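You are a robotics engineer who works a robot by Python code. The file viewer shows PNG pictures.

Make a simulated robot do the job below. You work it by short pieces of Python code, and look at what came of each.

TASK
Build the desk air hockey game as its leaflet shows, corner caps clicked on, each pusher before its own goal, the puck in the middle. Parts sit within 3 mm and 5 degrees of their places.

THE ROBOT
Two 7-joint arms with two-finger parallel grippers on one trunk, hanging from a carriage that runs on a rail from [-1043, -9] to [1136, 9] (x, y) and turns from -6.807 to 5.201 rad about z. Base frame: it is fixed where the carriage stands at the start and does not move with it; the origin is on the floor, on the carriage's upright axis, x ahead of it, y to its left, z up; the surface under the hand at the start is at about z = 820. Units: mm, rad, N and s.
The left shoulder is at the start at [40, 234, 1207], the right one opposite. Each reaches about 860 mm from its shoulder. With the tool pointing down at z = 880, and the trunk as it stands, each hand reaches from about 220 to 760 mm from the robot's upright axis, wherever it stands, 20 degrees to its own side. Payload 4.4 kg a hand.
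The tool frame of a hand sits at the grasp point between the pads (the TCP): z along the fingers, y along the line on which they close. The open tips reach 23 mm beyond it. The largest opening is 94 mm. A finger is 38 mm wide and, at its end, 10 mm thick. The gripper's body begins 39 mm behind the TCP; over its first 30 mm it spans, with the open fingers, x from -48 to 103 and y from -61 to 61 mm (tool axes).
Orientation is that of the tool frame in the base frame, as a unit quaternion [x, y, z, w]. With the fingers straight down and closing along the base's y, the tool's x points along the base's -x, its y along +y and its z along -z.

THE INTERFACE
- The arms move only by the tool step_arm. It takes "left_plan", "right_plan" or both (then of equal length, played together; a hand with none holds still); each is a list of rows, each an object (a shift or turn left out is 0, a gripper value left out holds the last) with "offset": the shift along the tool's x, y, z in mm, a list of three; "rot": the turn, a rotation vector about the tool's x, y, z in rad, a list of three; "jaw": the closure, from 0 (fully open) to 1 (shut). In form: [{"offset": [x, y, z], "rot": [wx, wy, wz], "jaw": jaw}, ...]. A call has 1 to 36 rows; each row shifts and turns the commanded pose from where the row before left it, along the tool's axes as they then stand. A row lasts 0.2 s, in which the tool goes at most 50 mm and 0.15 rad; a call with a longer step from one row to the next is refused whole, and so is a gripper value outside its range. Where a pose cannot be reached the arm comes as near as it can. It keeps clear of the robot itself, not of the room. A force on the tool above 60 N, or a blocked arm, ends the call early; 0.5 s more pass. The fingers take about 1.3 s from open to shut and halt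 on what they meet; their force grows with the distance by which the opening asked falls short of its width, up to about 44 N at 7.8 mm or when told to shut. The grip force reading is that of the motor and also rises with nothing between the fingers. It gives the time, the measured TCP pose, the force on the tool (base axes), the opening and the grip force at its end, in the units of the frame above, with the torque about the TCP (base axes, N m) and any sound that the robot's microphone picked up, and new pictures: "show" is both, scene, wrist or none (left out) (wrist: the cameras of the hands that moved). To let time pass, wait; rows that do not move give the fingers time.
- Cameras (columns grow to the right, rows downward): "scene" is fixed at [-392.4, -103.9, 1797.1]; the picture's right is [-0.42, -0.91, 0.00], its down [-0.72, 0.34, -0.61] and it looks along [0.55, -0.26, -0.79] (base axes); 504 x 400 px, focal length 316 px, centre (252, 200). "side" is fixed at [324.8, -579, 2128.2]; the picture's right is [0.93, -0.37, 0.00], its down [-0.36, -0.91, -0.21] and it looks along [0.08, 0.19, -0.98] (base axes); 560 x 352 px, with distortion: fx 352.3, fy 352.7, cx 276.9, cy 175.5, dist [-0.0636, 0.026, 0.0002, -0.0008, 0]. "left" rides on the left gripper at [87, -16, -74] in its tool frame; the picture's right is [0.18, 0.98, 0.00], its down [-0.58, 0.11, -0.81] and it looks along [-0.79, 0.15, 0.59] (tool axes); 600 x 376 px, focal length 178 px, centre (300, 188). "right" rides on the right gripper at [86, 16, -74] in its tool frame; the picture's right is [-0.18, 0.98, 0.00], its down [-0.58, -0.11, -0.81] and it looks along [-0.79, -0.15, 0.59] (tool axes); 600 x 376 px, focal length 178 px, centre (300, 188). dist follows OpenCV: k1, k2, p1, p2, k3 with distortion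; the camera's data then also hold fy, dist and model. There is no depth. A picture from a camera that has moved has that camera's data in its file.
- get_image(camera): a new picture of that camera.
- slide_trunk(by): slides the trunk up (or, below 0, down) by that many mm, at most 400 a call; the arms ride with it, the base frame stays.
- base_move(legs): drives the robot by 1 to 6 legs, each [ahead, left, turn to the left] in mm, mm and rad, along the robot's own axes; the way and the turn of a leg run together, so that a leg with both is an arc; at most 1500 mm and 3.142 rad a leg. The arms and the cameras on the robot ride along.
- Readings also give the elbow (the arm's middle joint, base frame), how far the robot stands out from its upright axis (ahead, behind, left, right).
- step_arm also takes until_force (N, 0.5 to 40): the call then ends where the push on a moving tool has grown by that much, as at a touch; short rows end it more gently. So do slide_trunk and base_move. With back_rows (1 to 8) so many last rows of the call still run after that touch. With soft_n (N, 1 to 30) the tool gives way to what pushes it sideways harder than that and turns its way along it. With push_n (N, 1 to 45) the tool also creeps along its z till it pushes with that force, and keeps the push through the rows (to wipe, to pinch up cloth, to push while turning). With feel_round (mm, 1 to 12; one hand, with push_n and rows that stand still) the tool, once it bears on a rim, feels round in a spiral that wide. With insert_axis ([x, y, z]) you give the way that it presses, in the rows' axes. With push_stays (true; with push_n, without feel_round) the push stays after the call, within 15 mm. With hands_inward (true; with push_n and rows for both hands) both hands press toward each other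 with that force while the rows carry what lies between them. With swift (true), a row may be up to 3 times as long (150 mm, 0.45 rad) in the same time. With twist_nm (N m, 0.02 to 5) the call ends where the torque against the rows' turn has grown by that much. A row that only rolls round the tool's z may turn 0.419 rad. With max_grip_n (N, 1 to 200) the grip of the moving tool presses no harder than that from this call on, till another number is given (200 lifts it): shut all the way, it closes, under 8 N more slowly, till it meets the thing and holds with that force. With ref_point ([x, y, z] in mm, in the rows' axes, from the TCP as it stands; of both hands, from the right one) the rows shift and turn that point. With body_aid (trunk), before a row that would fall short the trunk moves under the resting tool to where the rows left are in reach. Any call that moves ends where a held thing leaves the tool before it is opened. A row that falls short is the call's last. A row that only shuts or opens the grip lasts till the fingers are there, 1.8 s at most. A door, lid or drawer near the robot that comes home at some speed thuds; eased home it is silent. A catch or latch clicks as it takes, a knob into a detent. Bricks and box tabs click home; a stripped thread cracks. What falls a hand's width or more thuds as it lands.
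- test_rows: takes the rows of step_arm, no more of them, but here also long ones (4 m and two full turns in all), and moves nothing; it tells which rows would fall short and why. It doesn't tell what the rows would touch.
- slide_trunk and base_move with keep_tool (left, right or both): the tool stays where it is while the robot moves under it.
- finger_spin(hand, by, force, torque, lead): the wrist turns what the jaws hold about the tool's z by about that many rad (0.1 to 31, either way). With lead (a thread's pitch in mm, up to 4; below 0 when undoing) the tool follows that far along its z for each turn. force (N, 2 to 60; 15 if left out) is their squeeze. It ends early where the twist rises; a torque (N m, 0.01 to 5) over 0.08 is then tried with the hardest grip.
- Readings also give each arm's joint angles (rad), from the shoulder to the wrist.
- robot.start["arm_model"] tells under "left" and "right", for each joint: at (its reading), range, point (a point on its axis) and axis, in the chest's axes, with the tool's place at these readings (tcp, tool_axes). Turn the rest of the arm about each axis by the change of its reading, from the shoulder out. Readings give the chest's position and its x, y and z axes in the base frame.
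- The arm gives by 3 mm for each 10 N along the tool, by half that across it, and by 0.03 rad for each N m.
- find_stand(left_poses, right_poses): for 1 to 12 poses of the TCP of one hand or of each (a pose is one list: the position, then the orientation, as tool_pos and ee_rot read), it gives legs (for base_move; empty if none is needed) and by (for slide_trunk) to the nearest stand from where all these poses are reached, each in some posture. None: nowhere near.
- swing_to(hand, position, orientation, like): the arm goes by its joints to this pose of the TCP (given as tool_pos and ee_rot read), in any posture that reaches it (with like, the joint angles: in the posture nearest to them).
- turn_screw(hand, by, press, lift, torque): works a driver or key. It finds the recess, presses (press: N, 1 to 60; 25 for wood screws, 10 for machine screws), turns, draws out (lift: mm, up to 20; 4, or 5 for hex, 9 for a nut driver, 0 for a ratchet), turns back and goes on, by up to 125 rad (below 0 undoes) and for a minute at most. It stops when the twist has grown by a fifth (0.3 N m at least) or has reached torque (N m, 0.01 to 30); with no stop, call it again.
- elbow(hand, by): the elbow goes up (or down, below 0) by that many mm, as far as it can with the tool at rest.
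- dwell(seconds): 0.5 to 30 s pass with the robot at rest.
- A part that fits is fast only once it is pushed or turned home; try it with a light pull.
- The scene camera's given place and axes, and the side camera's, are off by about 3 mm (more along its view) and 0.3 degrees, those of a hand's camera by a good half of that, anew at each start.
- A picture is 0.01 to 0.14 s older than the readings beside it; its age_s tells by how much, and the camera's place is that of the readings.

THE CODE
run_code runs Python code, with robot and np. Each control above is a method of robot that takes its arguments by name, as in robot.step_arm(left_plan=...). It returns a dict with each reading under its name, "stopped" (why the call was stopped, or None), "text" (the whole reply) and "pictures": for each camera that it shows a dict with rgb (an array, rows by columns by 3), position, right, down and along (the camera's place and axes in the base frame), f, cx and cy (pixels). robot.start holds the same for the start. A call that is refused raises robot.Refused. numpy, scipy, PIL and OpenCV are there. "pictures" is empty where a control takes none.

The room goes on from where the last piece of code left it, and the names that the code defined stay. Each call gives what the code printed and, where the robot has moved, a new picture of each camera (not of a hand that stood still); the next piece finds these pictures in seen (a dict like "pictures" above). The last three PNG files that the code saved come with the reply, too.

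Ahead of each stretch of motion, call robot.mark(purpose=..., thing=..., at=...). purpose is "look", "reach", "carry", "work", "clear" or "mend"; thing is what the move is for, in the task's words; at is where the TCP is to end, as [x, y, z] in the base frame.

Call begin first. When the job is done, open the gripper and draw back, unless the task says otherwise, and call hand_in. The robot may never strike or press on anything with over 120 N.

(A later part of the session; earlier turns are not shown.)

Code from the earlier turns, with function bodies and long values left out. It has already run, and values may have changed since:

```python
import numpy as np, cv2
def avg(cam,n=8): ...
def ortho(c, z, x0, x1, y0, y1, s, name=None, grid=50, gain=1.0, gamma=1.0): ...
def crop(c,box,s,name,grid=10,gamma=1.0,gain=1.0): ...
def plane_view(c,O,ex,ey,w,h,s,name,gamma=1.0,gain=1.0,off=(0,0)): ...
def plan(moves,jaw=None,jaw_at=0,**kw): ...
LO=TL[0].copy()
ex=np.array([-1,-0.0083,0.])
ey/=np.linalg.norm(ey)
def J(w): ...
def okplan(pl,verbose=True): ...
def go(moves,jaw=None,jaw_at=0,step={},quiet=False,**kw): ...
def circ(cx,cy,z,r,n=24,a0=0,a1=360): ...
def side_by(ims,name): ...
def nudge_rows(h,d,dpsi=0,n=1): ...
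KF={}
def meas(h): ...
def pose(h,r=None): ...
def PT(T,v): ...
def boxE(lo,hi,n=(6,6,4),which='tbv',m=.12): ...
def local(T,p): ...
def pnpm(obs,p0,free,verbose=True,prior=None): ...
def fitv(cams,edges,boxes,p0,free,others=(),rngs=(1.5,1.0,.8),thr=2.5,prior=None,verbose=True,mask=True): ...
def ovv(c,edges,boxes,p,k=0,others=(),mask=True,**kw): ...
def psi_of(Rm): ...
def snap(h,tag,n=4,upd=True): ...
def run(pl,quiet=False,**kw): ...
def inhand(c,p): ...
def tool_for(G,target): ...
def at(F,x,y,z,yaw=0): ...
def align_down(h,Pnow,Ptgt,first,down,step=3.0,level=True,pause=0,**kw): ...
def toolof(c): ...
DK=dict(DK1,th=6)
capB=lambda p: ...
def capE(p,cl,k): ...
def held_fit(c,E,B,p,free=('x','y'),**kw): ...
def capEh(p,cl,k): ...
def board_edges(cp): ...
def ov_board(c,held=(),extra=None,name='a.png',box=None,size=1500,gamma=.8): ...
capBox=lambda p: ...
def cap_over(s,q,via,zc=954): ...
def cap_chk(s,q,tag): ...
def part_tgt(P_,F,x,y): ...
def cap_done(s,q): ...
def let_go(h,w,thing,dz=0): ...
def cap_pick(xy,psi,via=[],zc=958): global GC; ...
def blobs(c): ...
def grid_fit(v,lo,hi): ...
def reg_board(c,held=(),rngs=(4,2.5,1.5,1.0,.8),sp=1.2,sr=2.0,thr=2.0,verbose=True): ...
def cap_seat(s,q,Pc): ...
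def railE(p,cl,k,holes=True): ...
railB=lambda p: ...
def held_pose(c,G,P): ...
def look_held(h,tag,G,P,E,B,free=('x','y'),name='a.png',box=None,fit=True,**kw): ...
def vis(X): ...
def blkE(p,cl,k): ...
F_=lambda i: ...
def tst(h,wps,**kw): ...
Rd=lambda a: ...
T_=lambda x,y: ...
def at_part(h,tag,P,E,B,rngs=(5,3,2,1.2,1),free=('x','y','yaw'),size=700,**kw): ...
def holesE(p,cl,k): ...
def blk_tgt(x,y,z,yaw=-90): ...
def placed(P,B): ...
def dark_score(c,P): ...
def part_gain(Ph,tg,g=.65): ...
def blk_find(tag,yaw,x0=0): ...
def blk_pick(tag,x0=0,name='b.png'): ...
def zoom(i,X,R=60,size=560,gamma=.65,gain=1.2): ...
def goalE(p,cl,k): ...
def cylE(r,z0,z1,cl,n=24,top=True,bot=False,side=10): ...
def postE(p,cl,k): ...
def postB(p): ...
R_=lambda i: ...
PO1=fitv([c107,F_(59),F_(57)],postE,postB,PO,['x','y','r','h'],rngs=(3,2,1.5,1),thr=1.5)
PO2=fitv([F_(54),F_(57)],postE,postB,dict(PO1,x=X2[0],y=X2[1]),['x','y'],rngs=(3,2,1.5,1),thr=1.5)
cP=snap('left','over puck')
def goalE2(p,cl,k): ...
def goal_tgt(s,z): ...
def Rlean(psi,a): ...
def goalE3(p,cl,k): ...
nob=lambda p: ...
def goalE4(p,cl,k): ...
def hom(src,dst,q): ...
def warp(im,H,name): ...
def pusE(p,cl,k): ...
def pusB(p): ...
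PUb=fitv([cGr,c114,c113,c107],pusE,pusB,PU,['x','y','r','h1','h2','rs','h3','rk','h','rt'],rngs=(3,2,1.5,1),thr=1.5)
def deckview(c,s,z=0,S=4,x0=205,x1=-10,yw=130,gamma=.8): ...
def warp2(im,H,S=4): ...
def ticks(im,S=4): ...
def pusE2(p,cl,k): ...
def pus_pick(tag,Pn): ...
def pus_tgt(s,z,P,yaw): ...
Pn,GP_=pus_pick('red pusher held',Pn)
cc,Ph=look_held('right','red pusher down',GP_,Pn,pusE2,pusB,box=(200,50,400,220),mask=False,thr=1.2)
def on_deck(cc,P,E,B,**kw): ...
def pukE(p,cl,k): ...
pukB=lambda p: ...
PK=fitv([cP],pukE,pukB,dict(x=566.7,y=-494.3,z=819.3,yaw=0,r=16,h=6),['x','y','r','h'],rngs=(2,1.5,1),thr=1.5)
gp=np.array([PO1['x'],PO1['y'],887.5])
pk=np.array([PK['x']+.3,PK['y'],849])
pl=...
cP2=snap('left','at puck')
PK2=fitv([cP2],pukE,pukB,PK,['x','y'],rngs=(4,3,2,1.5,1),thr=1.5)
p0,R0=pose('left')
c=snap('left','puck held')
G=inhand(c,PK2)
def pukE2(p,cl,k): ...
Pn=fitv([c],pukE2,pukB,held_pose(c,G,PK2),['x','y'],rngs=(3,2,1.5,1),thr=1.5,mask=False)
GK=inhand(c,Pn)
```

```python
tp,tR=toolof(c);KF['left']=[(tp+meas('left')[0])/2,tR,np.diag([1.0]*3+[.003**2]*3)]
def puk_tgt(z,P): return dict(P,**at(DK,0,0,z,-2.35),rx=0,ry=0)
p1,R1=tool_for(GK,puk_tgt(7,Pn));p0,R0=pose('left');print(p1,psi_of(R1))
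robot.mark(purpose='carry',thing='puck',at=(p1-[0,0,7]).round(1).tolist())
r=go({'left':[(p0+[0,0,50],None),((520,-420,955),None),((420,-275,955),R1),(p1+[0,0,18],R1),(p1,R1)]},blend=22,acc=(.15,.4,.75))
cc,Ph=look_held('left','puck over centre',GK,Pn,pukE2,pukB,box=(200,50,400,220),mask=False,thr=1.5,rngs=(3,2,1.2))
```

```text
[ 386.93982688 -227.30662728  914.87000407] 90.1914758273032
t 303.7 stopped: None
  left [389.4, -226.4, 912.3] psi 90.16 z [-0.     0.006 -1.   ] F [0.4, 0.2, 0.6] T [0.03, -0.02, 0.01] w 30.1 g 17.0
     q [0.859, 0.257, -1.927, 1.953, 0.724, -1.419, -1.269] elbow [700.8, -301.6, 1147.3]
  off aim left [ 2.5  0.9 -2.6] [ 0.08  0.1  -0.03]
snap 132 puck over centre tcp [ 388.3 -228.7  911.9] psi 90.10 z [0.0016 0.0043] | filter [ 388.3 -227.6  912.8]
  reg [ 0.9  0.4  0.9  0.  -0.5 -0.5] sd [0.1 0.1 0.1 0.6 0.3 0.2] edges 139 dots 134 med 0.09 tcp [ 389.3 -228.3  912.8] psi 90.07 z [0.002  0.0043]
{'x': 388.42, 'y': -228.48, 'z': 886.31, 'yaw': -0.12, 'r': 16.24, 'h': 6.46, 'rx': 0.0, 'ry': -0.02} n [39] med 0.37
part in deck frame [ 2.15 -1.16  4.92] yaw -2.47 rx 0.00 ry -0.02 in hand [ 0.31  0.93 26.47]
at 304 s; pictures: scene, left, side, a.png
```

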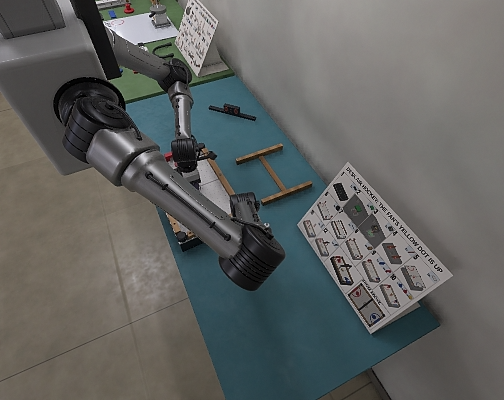

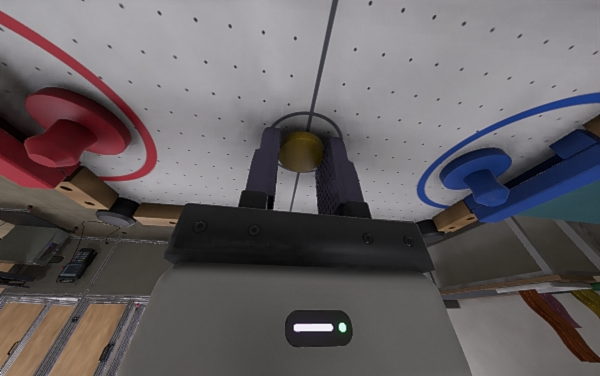

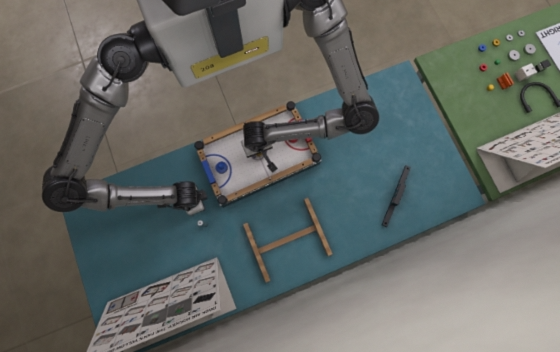

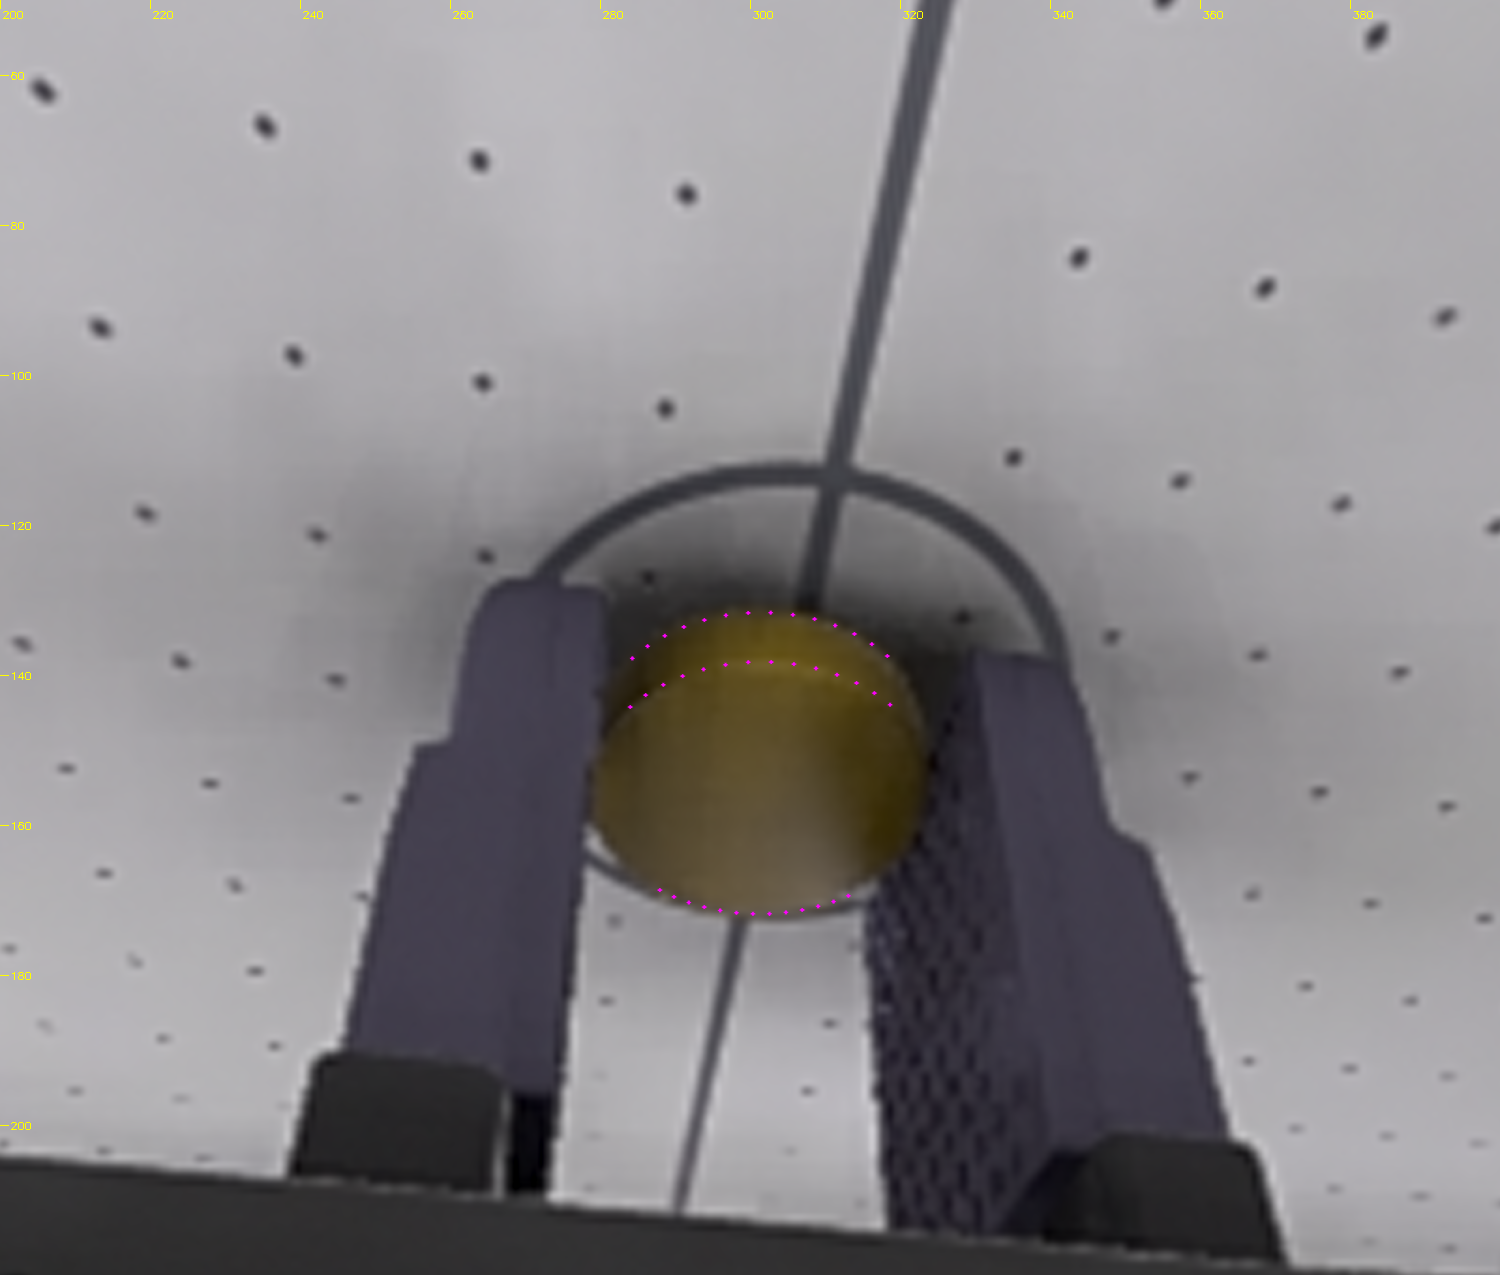

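```python
GK[:3,3]=[1.4,.65,25.2];Ph=held_pose(cc,GK,Pn);print(local(DK,[Ph['x'],Ph['y'],Ph['z']]))
r=align_down('left',Ph,part_gain(Ph,dict(puk_tgt(0,Pn),yaw=Ph['yaw']),.75),1,8,step=2.7,level=False,until_force=2)
cc,Ph=look_held('left','puck down',GK,Pn,pukE2,pukB,box=(200,50,400,220),fit=False)
Q=on_deck(cc,dict(Ph,r=16,h=6.2),pukE2,nob,rngs=(3,2,1.5,1),mask=False,thr=1.2)
```

```text
[ 2.39157903 -2.26584059  6.18757222]
shift [-1.86  1.62 -1.  ] turn [0. 0. 0.]
t 305.2 stopped: stopped in row 4 (left hand): the force on the tool changed by as much as was asked; the commanded pose now lies on the row's line, as far along as the tool got
  left [386.2, -225.0, 905.3] psi 90.16 z [-0.     0.006 -1.   ] F [0.0, -0.8, 0.9] T [-0.03, 0.01, 0.0] w 30.1 g 17.2
     q [0.848, 0.246, -1.93, 1.934, 0.717, -1.41, -1.271] elbow [693.8, -301.2, 1143.5]
snap 133 puck down tcp [ 384.8 -226.   907.1] psi 90.10 z [0.0007 0.0031] | filter [ 385.3 -225.6  906.4]
  reg [ 0.9 -0.5 -0.4  1.9 -0.4 -1.2] sd [0.1 0.1 0.  0.6 0.3 0.2] edges 135 dots 123 med 0.10 tcp [ 385.8 -226.3  906.9] psi 90.03 z [0.0012 0.005 ]
part in deck frame [-1.03 -0.17  0.28] yaw -2.51 rx 0.04 ry 0.03 in hand [ 1.4   0.65 25.2 ]
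on deck at [-0.84  0.13  0.  ]
at 305 s; pictures: scene, left, side, a.png
```

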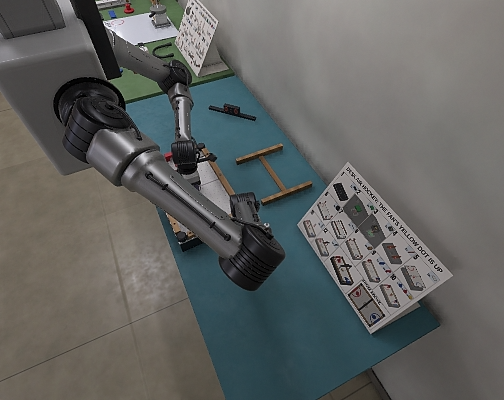

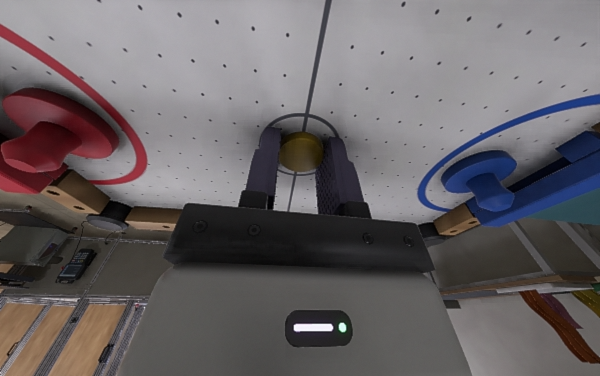

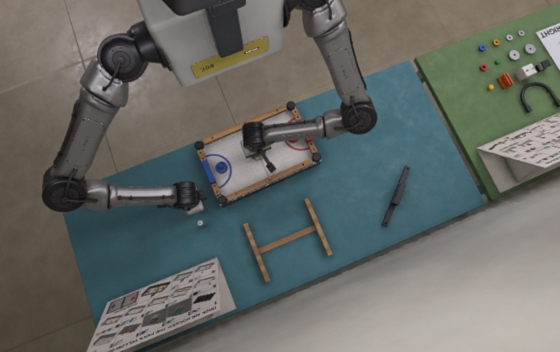

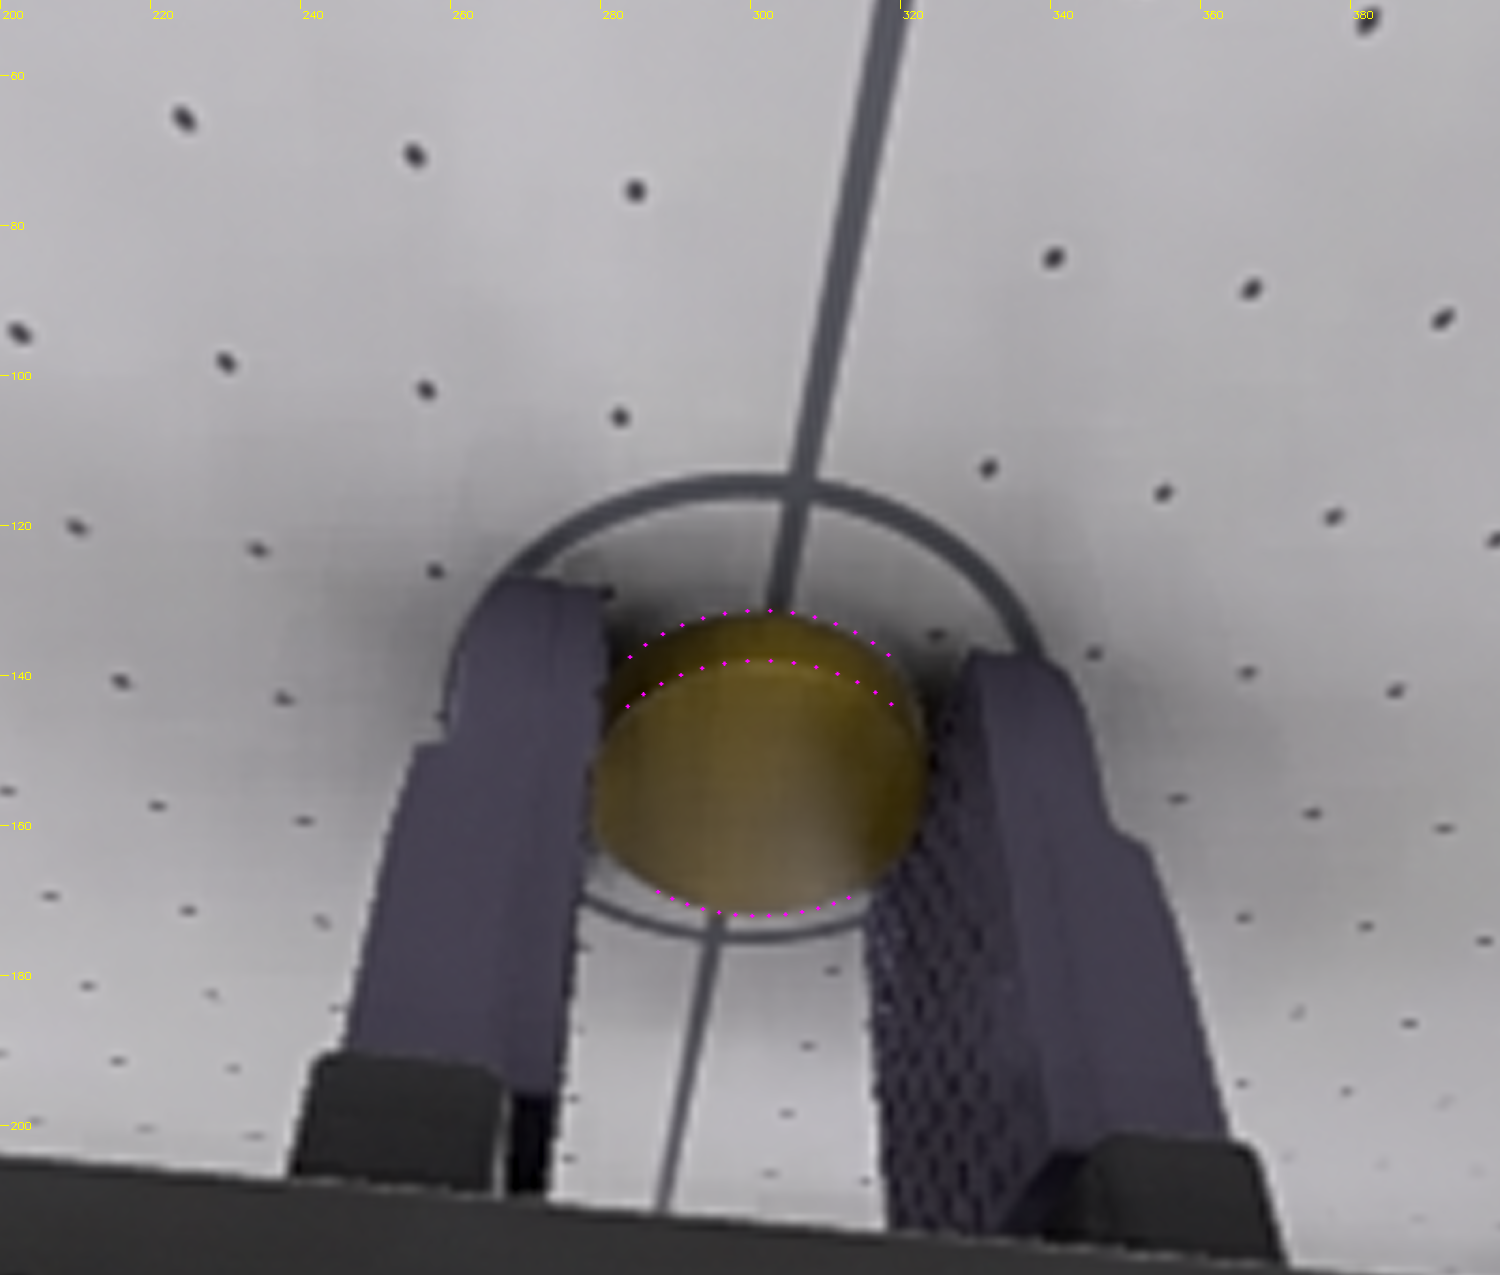

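```python
c133=cc
for X in [(812,-562,850),(730,-640,826),(895,-482,826)]:print(X,sorted(vis(X),key=lambda a:a[2])[:14])
for ab in[(130,260),(230,250)]:
    X=LO+ab[0]*ex+ab[1]*ey;print(ab,sorted(vis(X),key=lambda a:a[2])[:16])
cs=avg('scene',8);cd=avg('side',8)
side_by([zoom(i,(812,-562,845),140,600) for i in(30,67)]+[zoom(cs,(812,-562,845),140,600)],'a.png')
side_by([ortho(cd,828,690,940,-680,-440,3),crop(F_(86),(0,130,160,260),5,None,gamma=.6)],'b.png')
```

```text
(812, -562, 850) [(30, 'l', 198), (31, 'l', 198), (67, 'r', 412), (68, 'r', 412), (69, 'r', 412), (66, 'r', 413), (64, 'r', 417), (65, 'r', 417), (19, 'r', 600), (20, 'r', 600), (8, 'r', 601), (10, 'r', 601), (11, 'r', 601), (12, 'r', 601)]
(730, -640, 826) [(31, 'l', 197), (91, 'l', 540), (92, 'l', 540), (126, 'r', 548), (127, 'r', 548), (19, 'r', 613), (20, 'r', 613), (11, 'r', 615), (12, 'r', 615), (13, 'r', 615), (8, 'r', 616), (9, 'r', 616), (10, 'r', 616), (17, 'r', 617)]
(895, -482, 826) [(86, 'l', 203), (87, 'l', 204), (55, 'l', 365), (24, 'l', 366), (23, 'l', 367), (22, 'l', 409), (67, 'r', 419), (68, 'r', 419), (69, 'r', 419), (66, 'r', 420), (64, 'r', 426), (65, 'r', 426), (29, 'l', 561), (27, 'l', 570)]
(130, 260) [(63, 'r', 295), (62, 'r', 302), (124, 'r', 401), (125, 'r', 401), (71, 'r', 442), (70, 'r', 444), (34, 'l', 500), (33, 'l', 505), (32, 'l', 510), (4, 'r', 540), (3, 'r', 578), (19, 'r', 590), (20, 'r', 590), (17, 'r', 592), (9, 'r', 593), (12, 'r', 593)]
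(230, 250) [(56, 'r', 245), (54, 'r', 257), (58, 'r', 462), (59, 'r', 462), (60, 'r', 462), (61, 'r', 462), (57, 'r', 468), (4, 'r', 551), (34, 'l', 565), (33, 'l', 569), (32, 'l', 574), (3, 'r', 583), (19, 'r', 667), (20, 'r', 667), (17, 'r', 668), (9, 'r', 669)]
at 305 s; pictures: a.png, b.png
```

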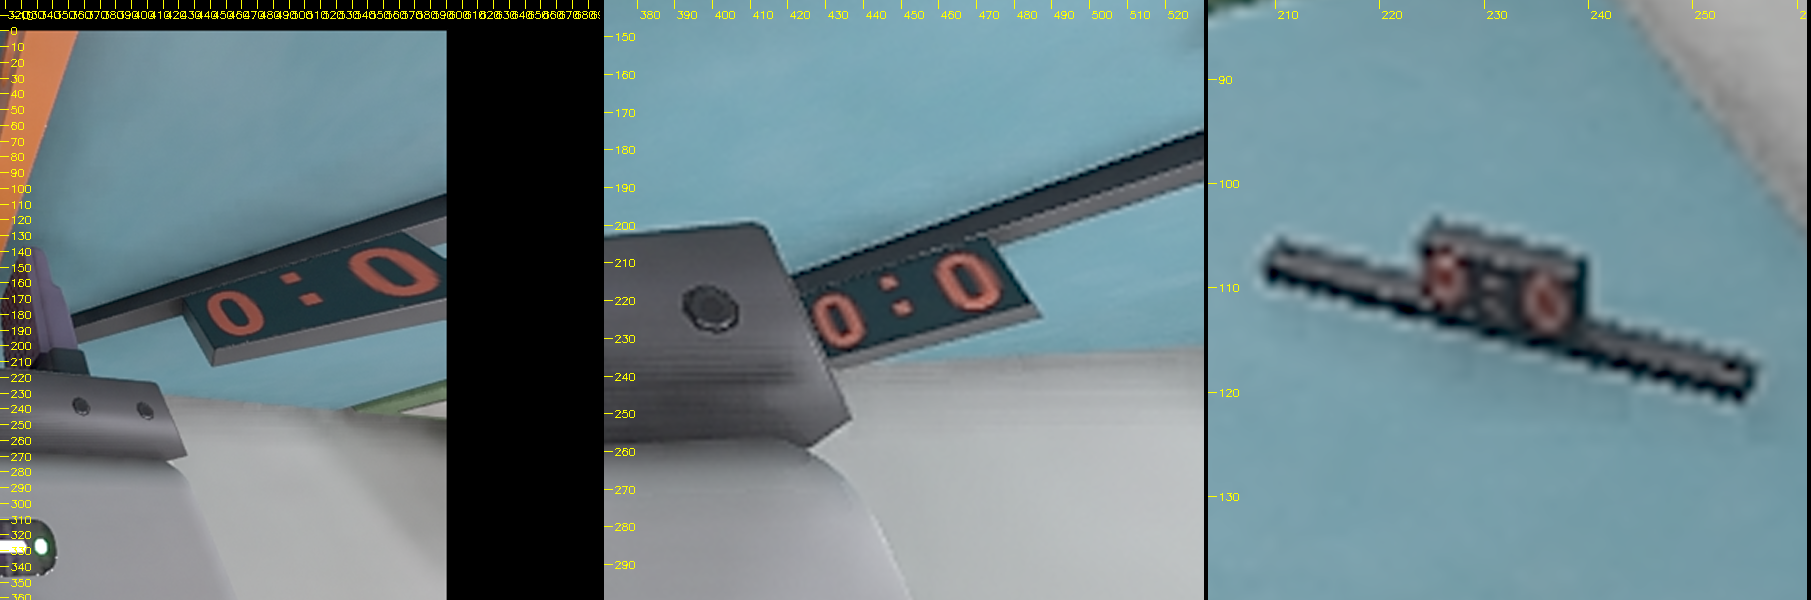

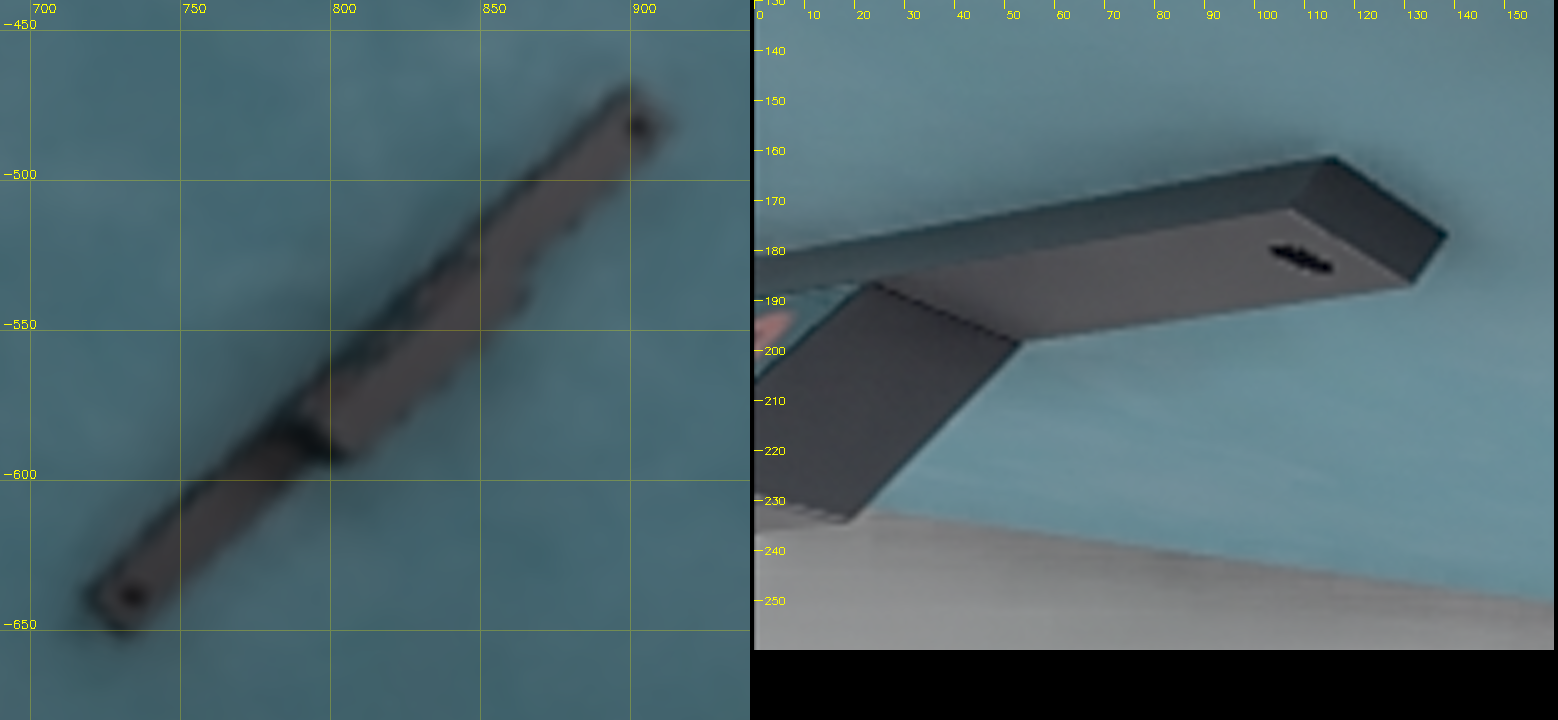

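```python
side_by([plane_view(F_(i),LO,ex,ey,60,60,13,None,off=(210,210),gamma=.5,gain=1.3) for i in(56,54)],'a.png')
side_by([plane_view(F_(i),LO,ex,ey,100,95,8,None,off=(85,205),gamma=.6,gain=1.2) for i in(63,124)],'b.png')
side_by([plane_view(F_(i),LO,ex,ey,100,95,8,None,off=(85,205),gamma=.6,gain=1.2) for i in(62,34)],'c.png')
```

```text
at 305 s; pictures: a.png, b.png, c.png
```

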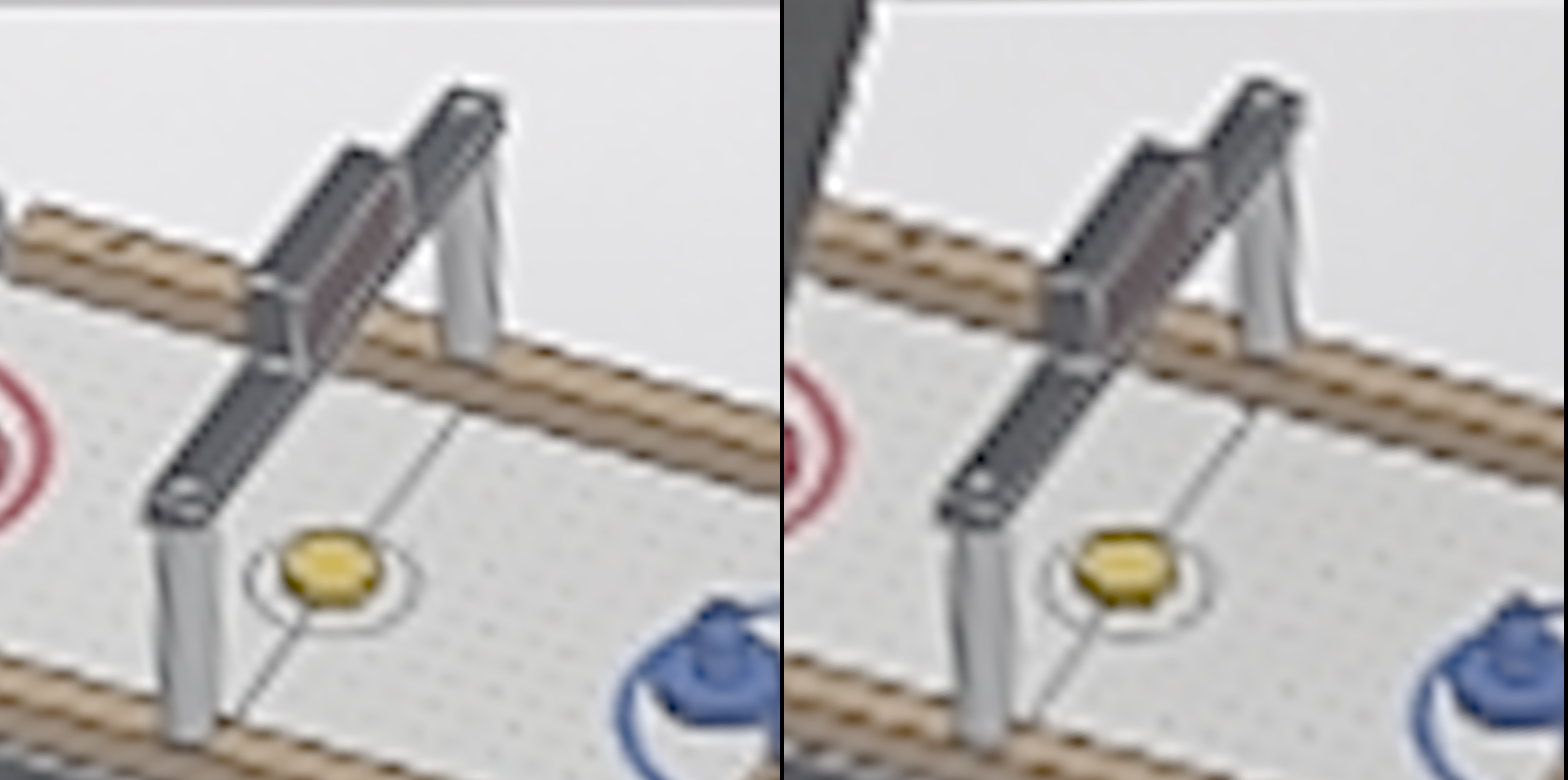

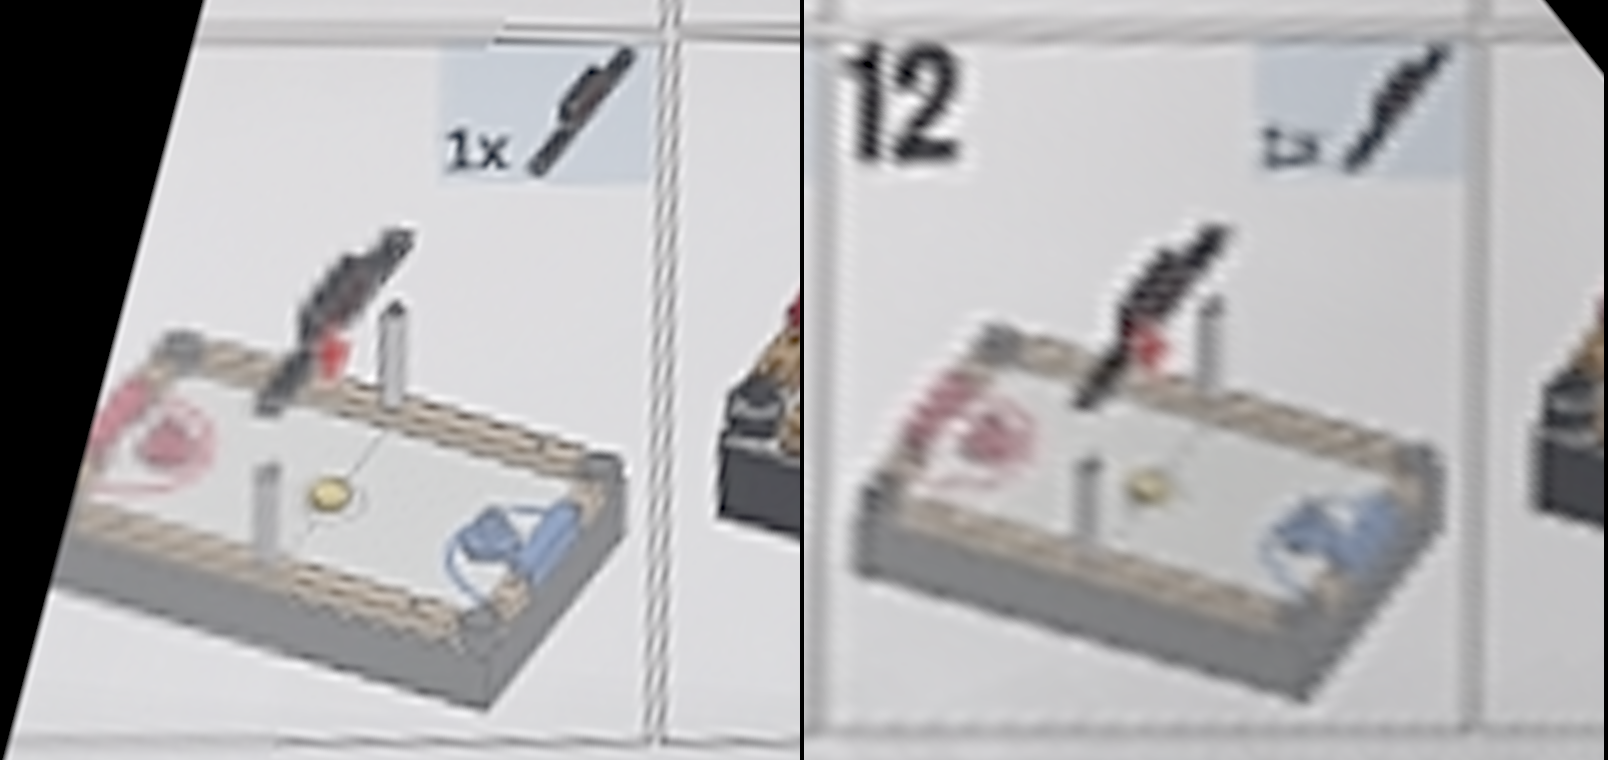

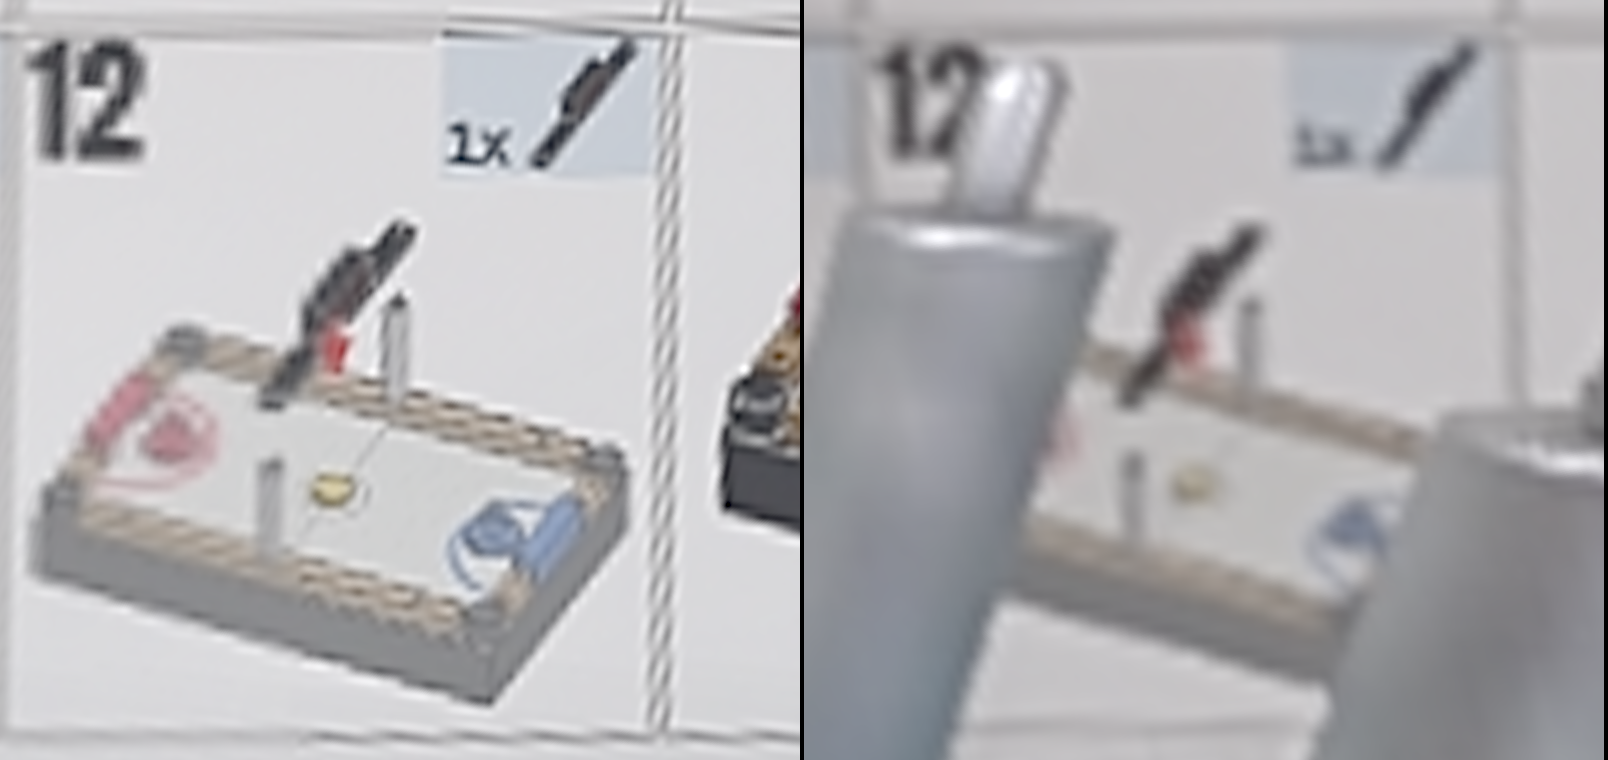

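```python
def brE(p,cl,k):
    l,w,h,d,H=p['l']/2,p['w']/2,p['h'],p['d']/2,p['H']
    E=[boxE([-l,-w,0],[l,w,h],(40,6,3),'tbv',.03),boxE([-d,-w,h],[d,w,H],(16,6,8),'tv',.08)]+[circ(s*p['s'],0,h,p['hr'],12) for s in(1,-1)]
    return np.vstack(E)
brB=lambda p:[([-p['l']/2,-p['w']/2,0],[p['l']/2,p['w']/2,p['h']]),([-p['d']/2,-p['w']/2,0],[p['d']/2,p['w']/2,p['H']])]
c86=F_(86);c30=F_(30);c31=F_(31)
BR=dict(x=812,y=-562,z=819.5,yaw=43,l=244,w=18,h=8,d=76,H=38,s=114,hr=3.3)
obs=[(c86,lambda q:(q['l']/2,q['w']/2,0),np.array([116,161.])),(c86,lambda q:(q['l']/2,-q['w']/2,0),np.array([138.5,177])),(c86,lambda q:(q['l']/2,q['w']/2,q['h']),np.array([107.5,171.5])),(c86,lambda q:(q['l']/2,-q['w']/2,q['h']),np.array([131.5,186.5])),
(c86,lambda q:(114,0,q['h']),np.array([109.3,181.5])),(c86,lambda q:(q['d']/2,-q['w']/2,q['h']),np.array([53.5,198.3])),(c86,lambda q:(q['d']/2,q['w']/2,q['h']),np.array([23,186.5])),(c86,lambda q:(q['d']/2,-q['w']/2,q['H']),np.array([19,234.3])),
(c30,lambda q:(q['d']/2,q['w']/2,q['h']),np.array([421,172.5])),(c30,lambda q:(q['d']/2,q['w']/2,q['H']),np.array([442.5,203])),(c30,lambda q:(q['d']/2,-q['w']/2,q['H']),np.array([441.5,214])),(c30,lambda q:(-q['d']/2,q['w']/2,q['h']),np.array([569,126.5]))]
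BR=pnpm(obs,BR,['x','y','yaw','l','w','h','d','H'])
BR=fitv([c86,c30,c31],brE,brB,BR,['x','y','yaw','l','w','h','d','H'],rngs=(3,2,1.5,1),thr=1.5)
side_by([ovv(c86,brE,brB,BR,size=800),ovv(c31,brE,brB,BR,size=800)],'a.png')
p0,R0=pose('left');gb=np.array([BR['x'],BR['y'],819.5+BR['H']-3])
tst('left',[(p0+[0,0,50],None),((520,-330,965),Rd(80)),(gb+[-10,10,70],Rd(BR['yaw'])),(gb,None)])
```

```text
pnp {'x': 828.89, 'y': -575.27, 'z': 819.5, 'yaw': 52.68, 'l': 226.3, 'w': 19.72, 'h': 0.14, 'd': -89.93, 'H': 30.18, 's': 114.0, 'hr': 3.3} res [-6.6  3.3 -2.7  2.1  1.8 -7.1  4.2 -7.3 14.5 -9.6 -8.8 12.8 -5.3 16.1
  0.9  2.4  5.1  5.2 -2.1  0.6  2.2 -2.2 -3.4 -0.3]
{'x': 831.2, 'y': -573.15, 'z': 819.5, 'yaw': 52.89, 'l': 234.64, 'w': 16.41, 'h': -0.38, 'd': -89.21, 'H': 28.07, 's': 114.0, 'hr': 3.3} n [53, 69, 70] med 0.45
17 left hand would fall short: row 13, 14, 15, 16, 17 (row 13: joint 7 at its end (1 is at the shoulder); short by 28.0 mm and 0.035 rad; another posture of the arm reaches the last pose; with body_aid the robot looks for a place from which the rows are in reach)
at 305 s; pictures: scene, side, a.png
```

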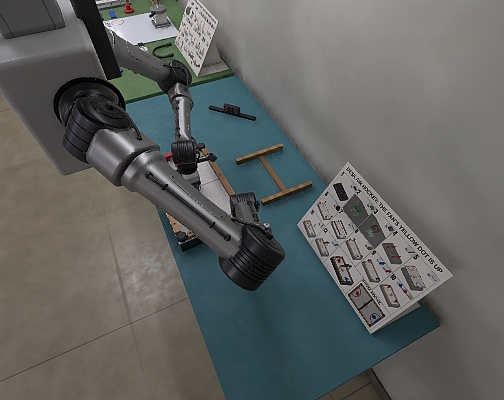

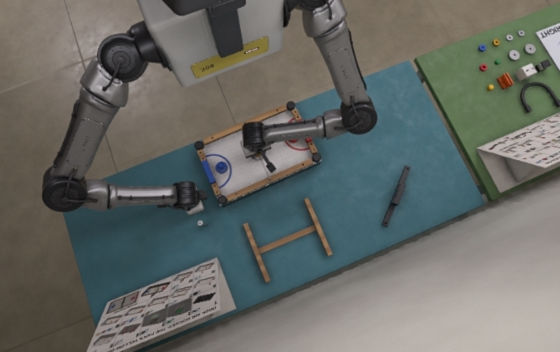

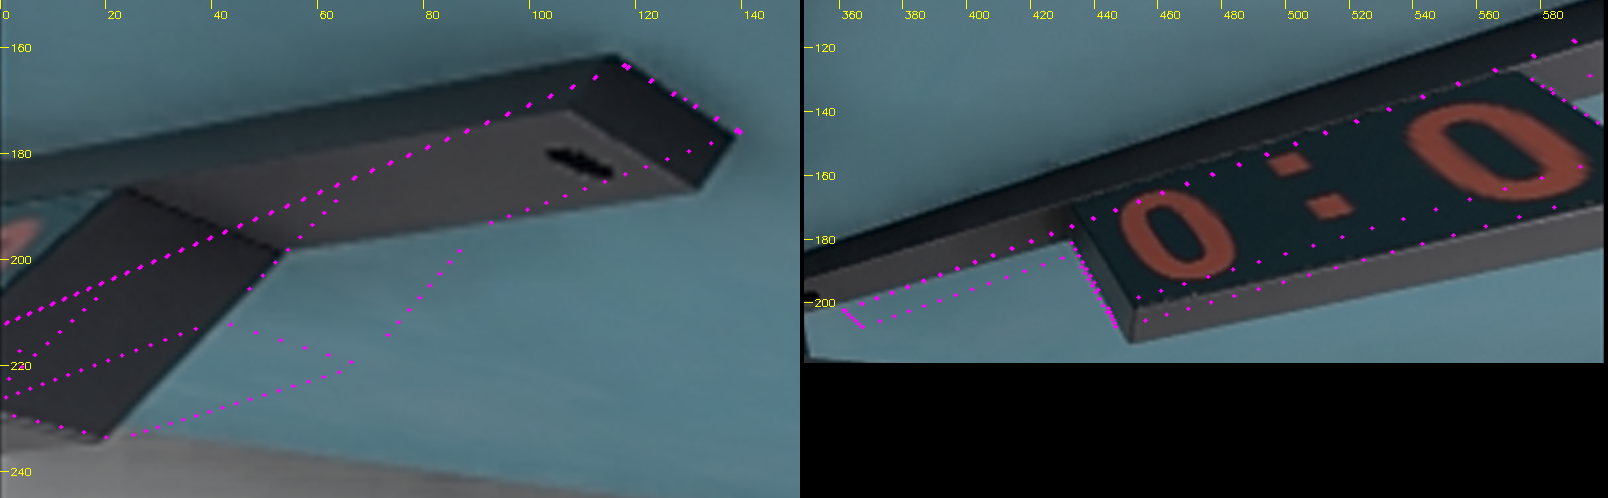

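```python
BR=dict(x=812,y=-562,z=819.5,yaw=43,l=244,w=18,h=8,d=76,H=38,s=114,hr=3.3)
obs=obs[:8]+[(c30,lambda q:(-q['d']/2,q['w']/2,q['h']),np.array([421,172.5])),(c30,lambda q:(-q['d']/2,q['w']/2,q['H']),np.array([442.5,203])),(c30,lambda q:(-q['d']/2,-q['w']/2,q['H']),np.array([441.5,214])),(c30,lambda q:(q['d']/2,q['w']/2,q['h']),np.array([569,126.5]))]
BR=pnpm(obs,BR,['x','y','yaw','l','w','h','d','H'])
BR=fitv([c86,c30,c31],brE,brB,BR,['x','y','yaw','l','w','h','d','H'],rngs=(3,2,1.5,1),thr=1.5)
side_by([ovv(c86,brE,brB,BR,size=800),ovv(c31,brE,brB,BR,size=800)],'a.png')
p0,R0=pose('left');gb=np.array([BR['x'],BR['y'],819.5+BR['H']-3]);tb=PT(DK,(0,0,108+BR['H']-3))
W=[(p0+[0,0,50],None),((560,-360,965),Rd(150)),(gb+[-10,10,70],Rd(BR['yaw']+180)),(gb,None)]
tst('left',W)
tst('left',W+[(gb+[0,0,100],None),((620,-330,1060),Rd(255)),(tb+[0,0,30],Rd(272.35)),(tb,None)])
```

```text
pnp {'x': 807.61, 'y': -565.89, 'z': 819.5, 'yaw': 42.56, 'l': 254.27, 'w': 19.13, 'h': 10.51, 'd': 84.57, 'H': 44.08, 's': 114.0, 'hr': 3.3} res [ 0.1  0.7  0.1  0.3 -0.2  0.4  0.2  0.6 -2.6  0.4  0.6 -0.4  0.9 -1.2
  0.1 -0.9  2.3 -2.  -0.6  1.1 -0.7  0.6 -0.   0.4]
{'x': 808.66, 'y': -565.12, 'z': 819.5, 'yaw': 42.79, 'l': 253.26, 'w': 19.96, 'h': 10.84, 'd': 83.22, 'H': 44.8, 's': 114.0, 'hr': 3.3} n [93, 101, 110] med 0.11
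22 every row is in reach
36 every row is in reach
at 305 s; pictures: scene, side, a.png
```

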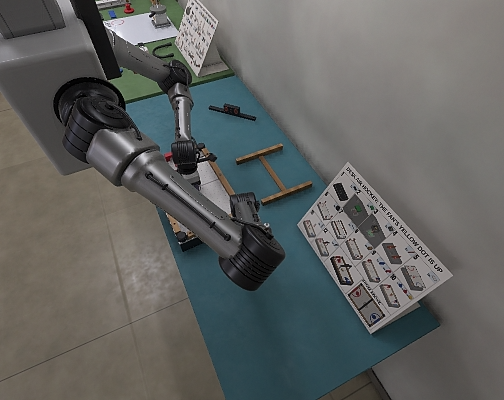

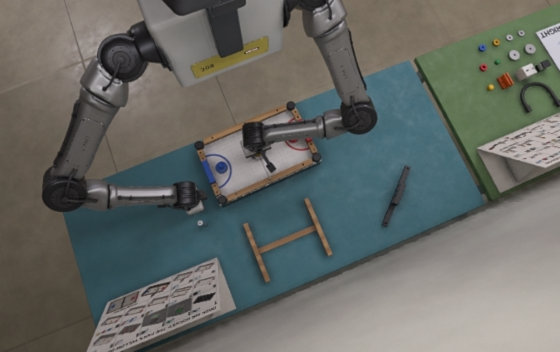

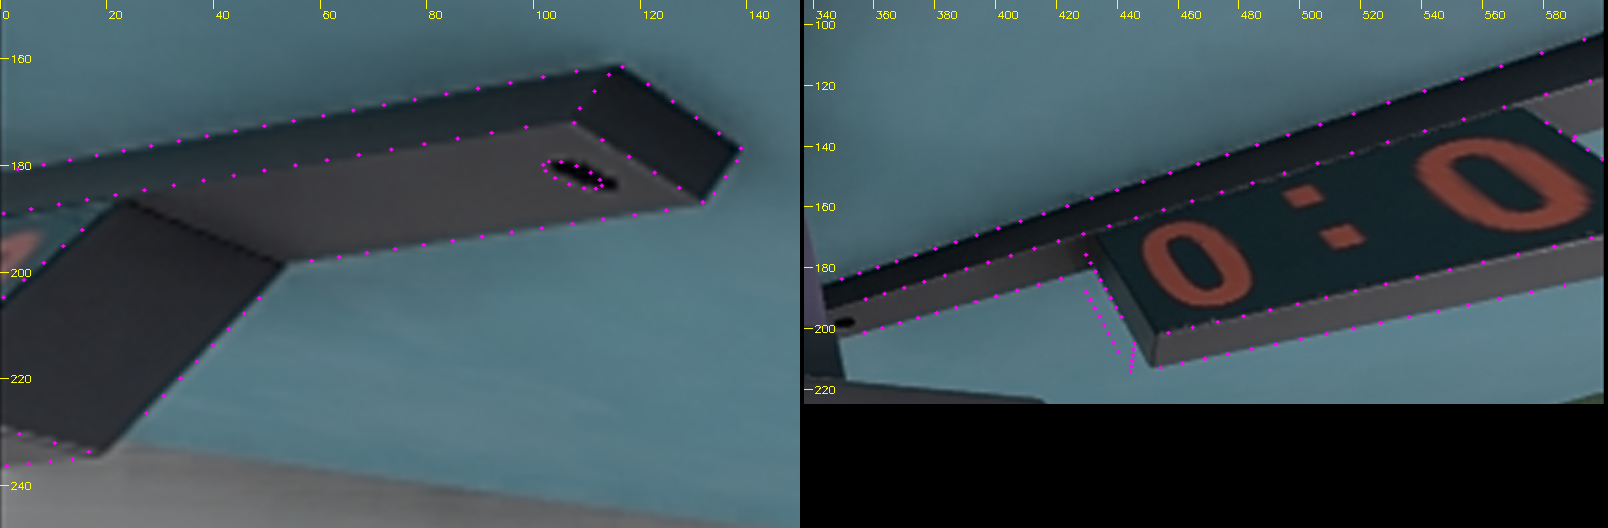

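```python
let_go('left',46,'puck')
c=snap('left','puck let go');cc=reg_board(c);Q=on_deck(cc,Q,pukE,nob,rngs=(3,2,1.5,1),thr=1.2)
placed(dict(Q),lambda p:[([-11,-11,0],[11,11,6])])
p0,R0=pose('left');gb=np.array([811,-563,862.])
robot.mark(purpose='reach',thing='scoreboard and post',at=gb.round(1).tolist())
pl=plan({'left':[(p0+[0,0,55],None),((560,-360,968),Rd(150)),(gb+[-10,10,80],Rd(222.8)),(gb+[0,0,45],None)]},jaw={'left':J(40)},jaw_at=6,blend=25)
pl['right_plan']=[{} for _ in pl['left_plan']];pl['right_plan'][-9]['jaw']=1.0
assert okplan(pl);r=run(pl,max_grip_n=200)
cB1=snap('left','over scoreboard')
BR.update(l=249,w=20,h=10,d=80,H=44,x=811,y=-563)
BR1=fitv([cB1],brE,brB,BR,['x','y','yaw'],rngs=(6,4,3,2,1.2),thr=1.5)
ovv(cB1,brE,brB,BR1,name='b.png',size=1000,gamma=.55,pad=25)
cpo=snap('right','post 1 held')
```

```text
snap 134 puck let go tcp [ 384.8 -226.   907. ] psi 90.09 z [0.0008 0.0031] | filter [ 385.3 -225.6  906.4]
  reg [ 1.  -0.5 -0.3  2.  -0.4 -1.1] sd [0.1 0.1 0.  0.6 0.3 0.2] edges 135 dots 120 med 0.09 tcp [ 385.9 -226.4  906.8] psi 90.03 z [0.0012 0.0051]
on deck at [-0.49  0.14  0.  ]
t 310.5 stopped: None
  left [809.8, -563.9, 909.3] psi -137.29 z [-0.    -0.004 -1.   ] F [-0.3, 0.2, -0.3] T [0.01, -0.03, 0.01] w 40.5 g 0.0
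     q [0.894, 0.695, -1.271, 0.958, 1.229, -1.152, -0.592] elbow [848.8, -270.8, 1212.5]
  right [118.5, -318.2, 891.4] psi -0.11 z [ 0.  0. -1.] F [-0.6, 0.8, 1.2] T [-0.01, 0.02, 0.0] w 17.2 g 44.1
     q [0.895, 0.974, -1.862, 1.963, 0.785, -1.012, -0.255] elbow [-132.4, -229.4, 1243.2]
  off aim left [-1.2 -0.9  2.3] [-0.25  0.02 -0.09]
  off aim right [ 0.2 -0.8  2.3] [-0.01 -0.03 -0.1 ]
snap 135 over scoreboard tcp [ 809.8 -563.9  910.5] psi -137.20 z [ 0.0001 -0.0064] | filter [ 810.2 -563.6  909.1]
{'x': 811.37, 'y': -563.0, 'z': 819.5, 'yaw': 42.93, 'l': 249.0, 'w': 20.0, 'h': 10.0, 'd': 80.0, 'H': 44.0, 's': 114.0, 'hr': 3.3} n [160] med 0.24
snap 136 post 1 held tcp [ 117.5 -316.8  890.3] psi -0.16 z [-0.0003  0.0008] | filter [ 118.1 -317.4  889.7]
at 311 s; pictures: scene, right, left, side, b.png
```

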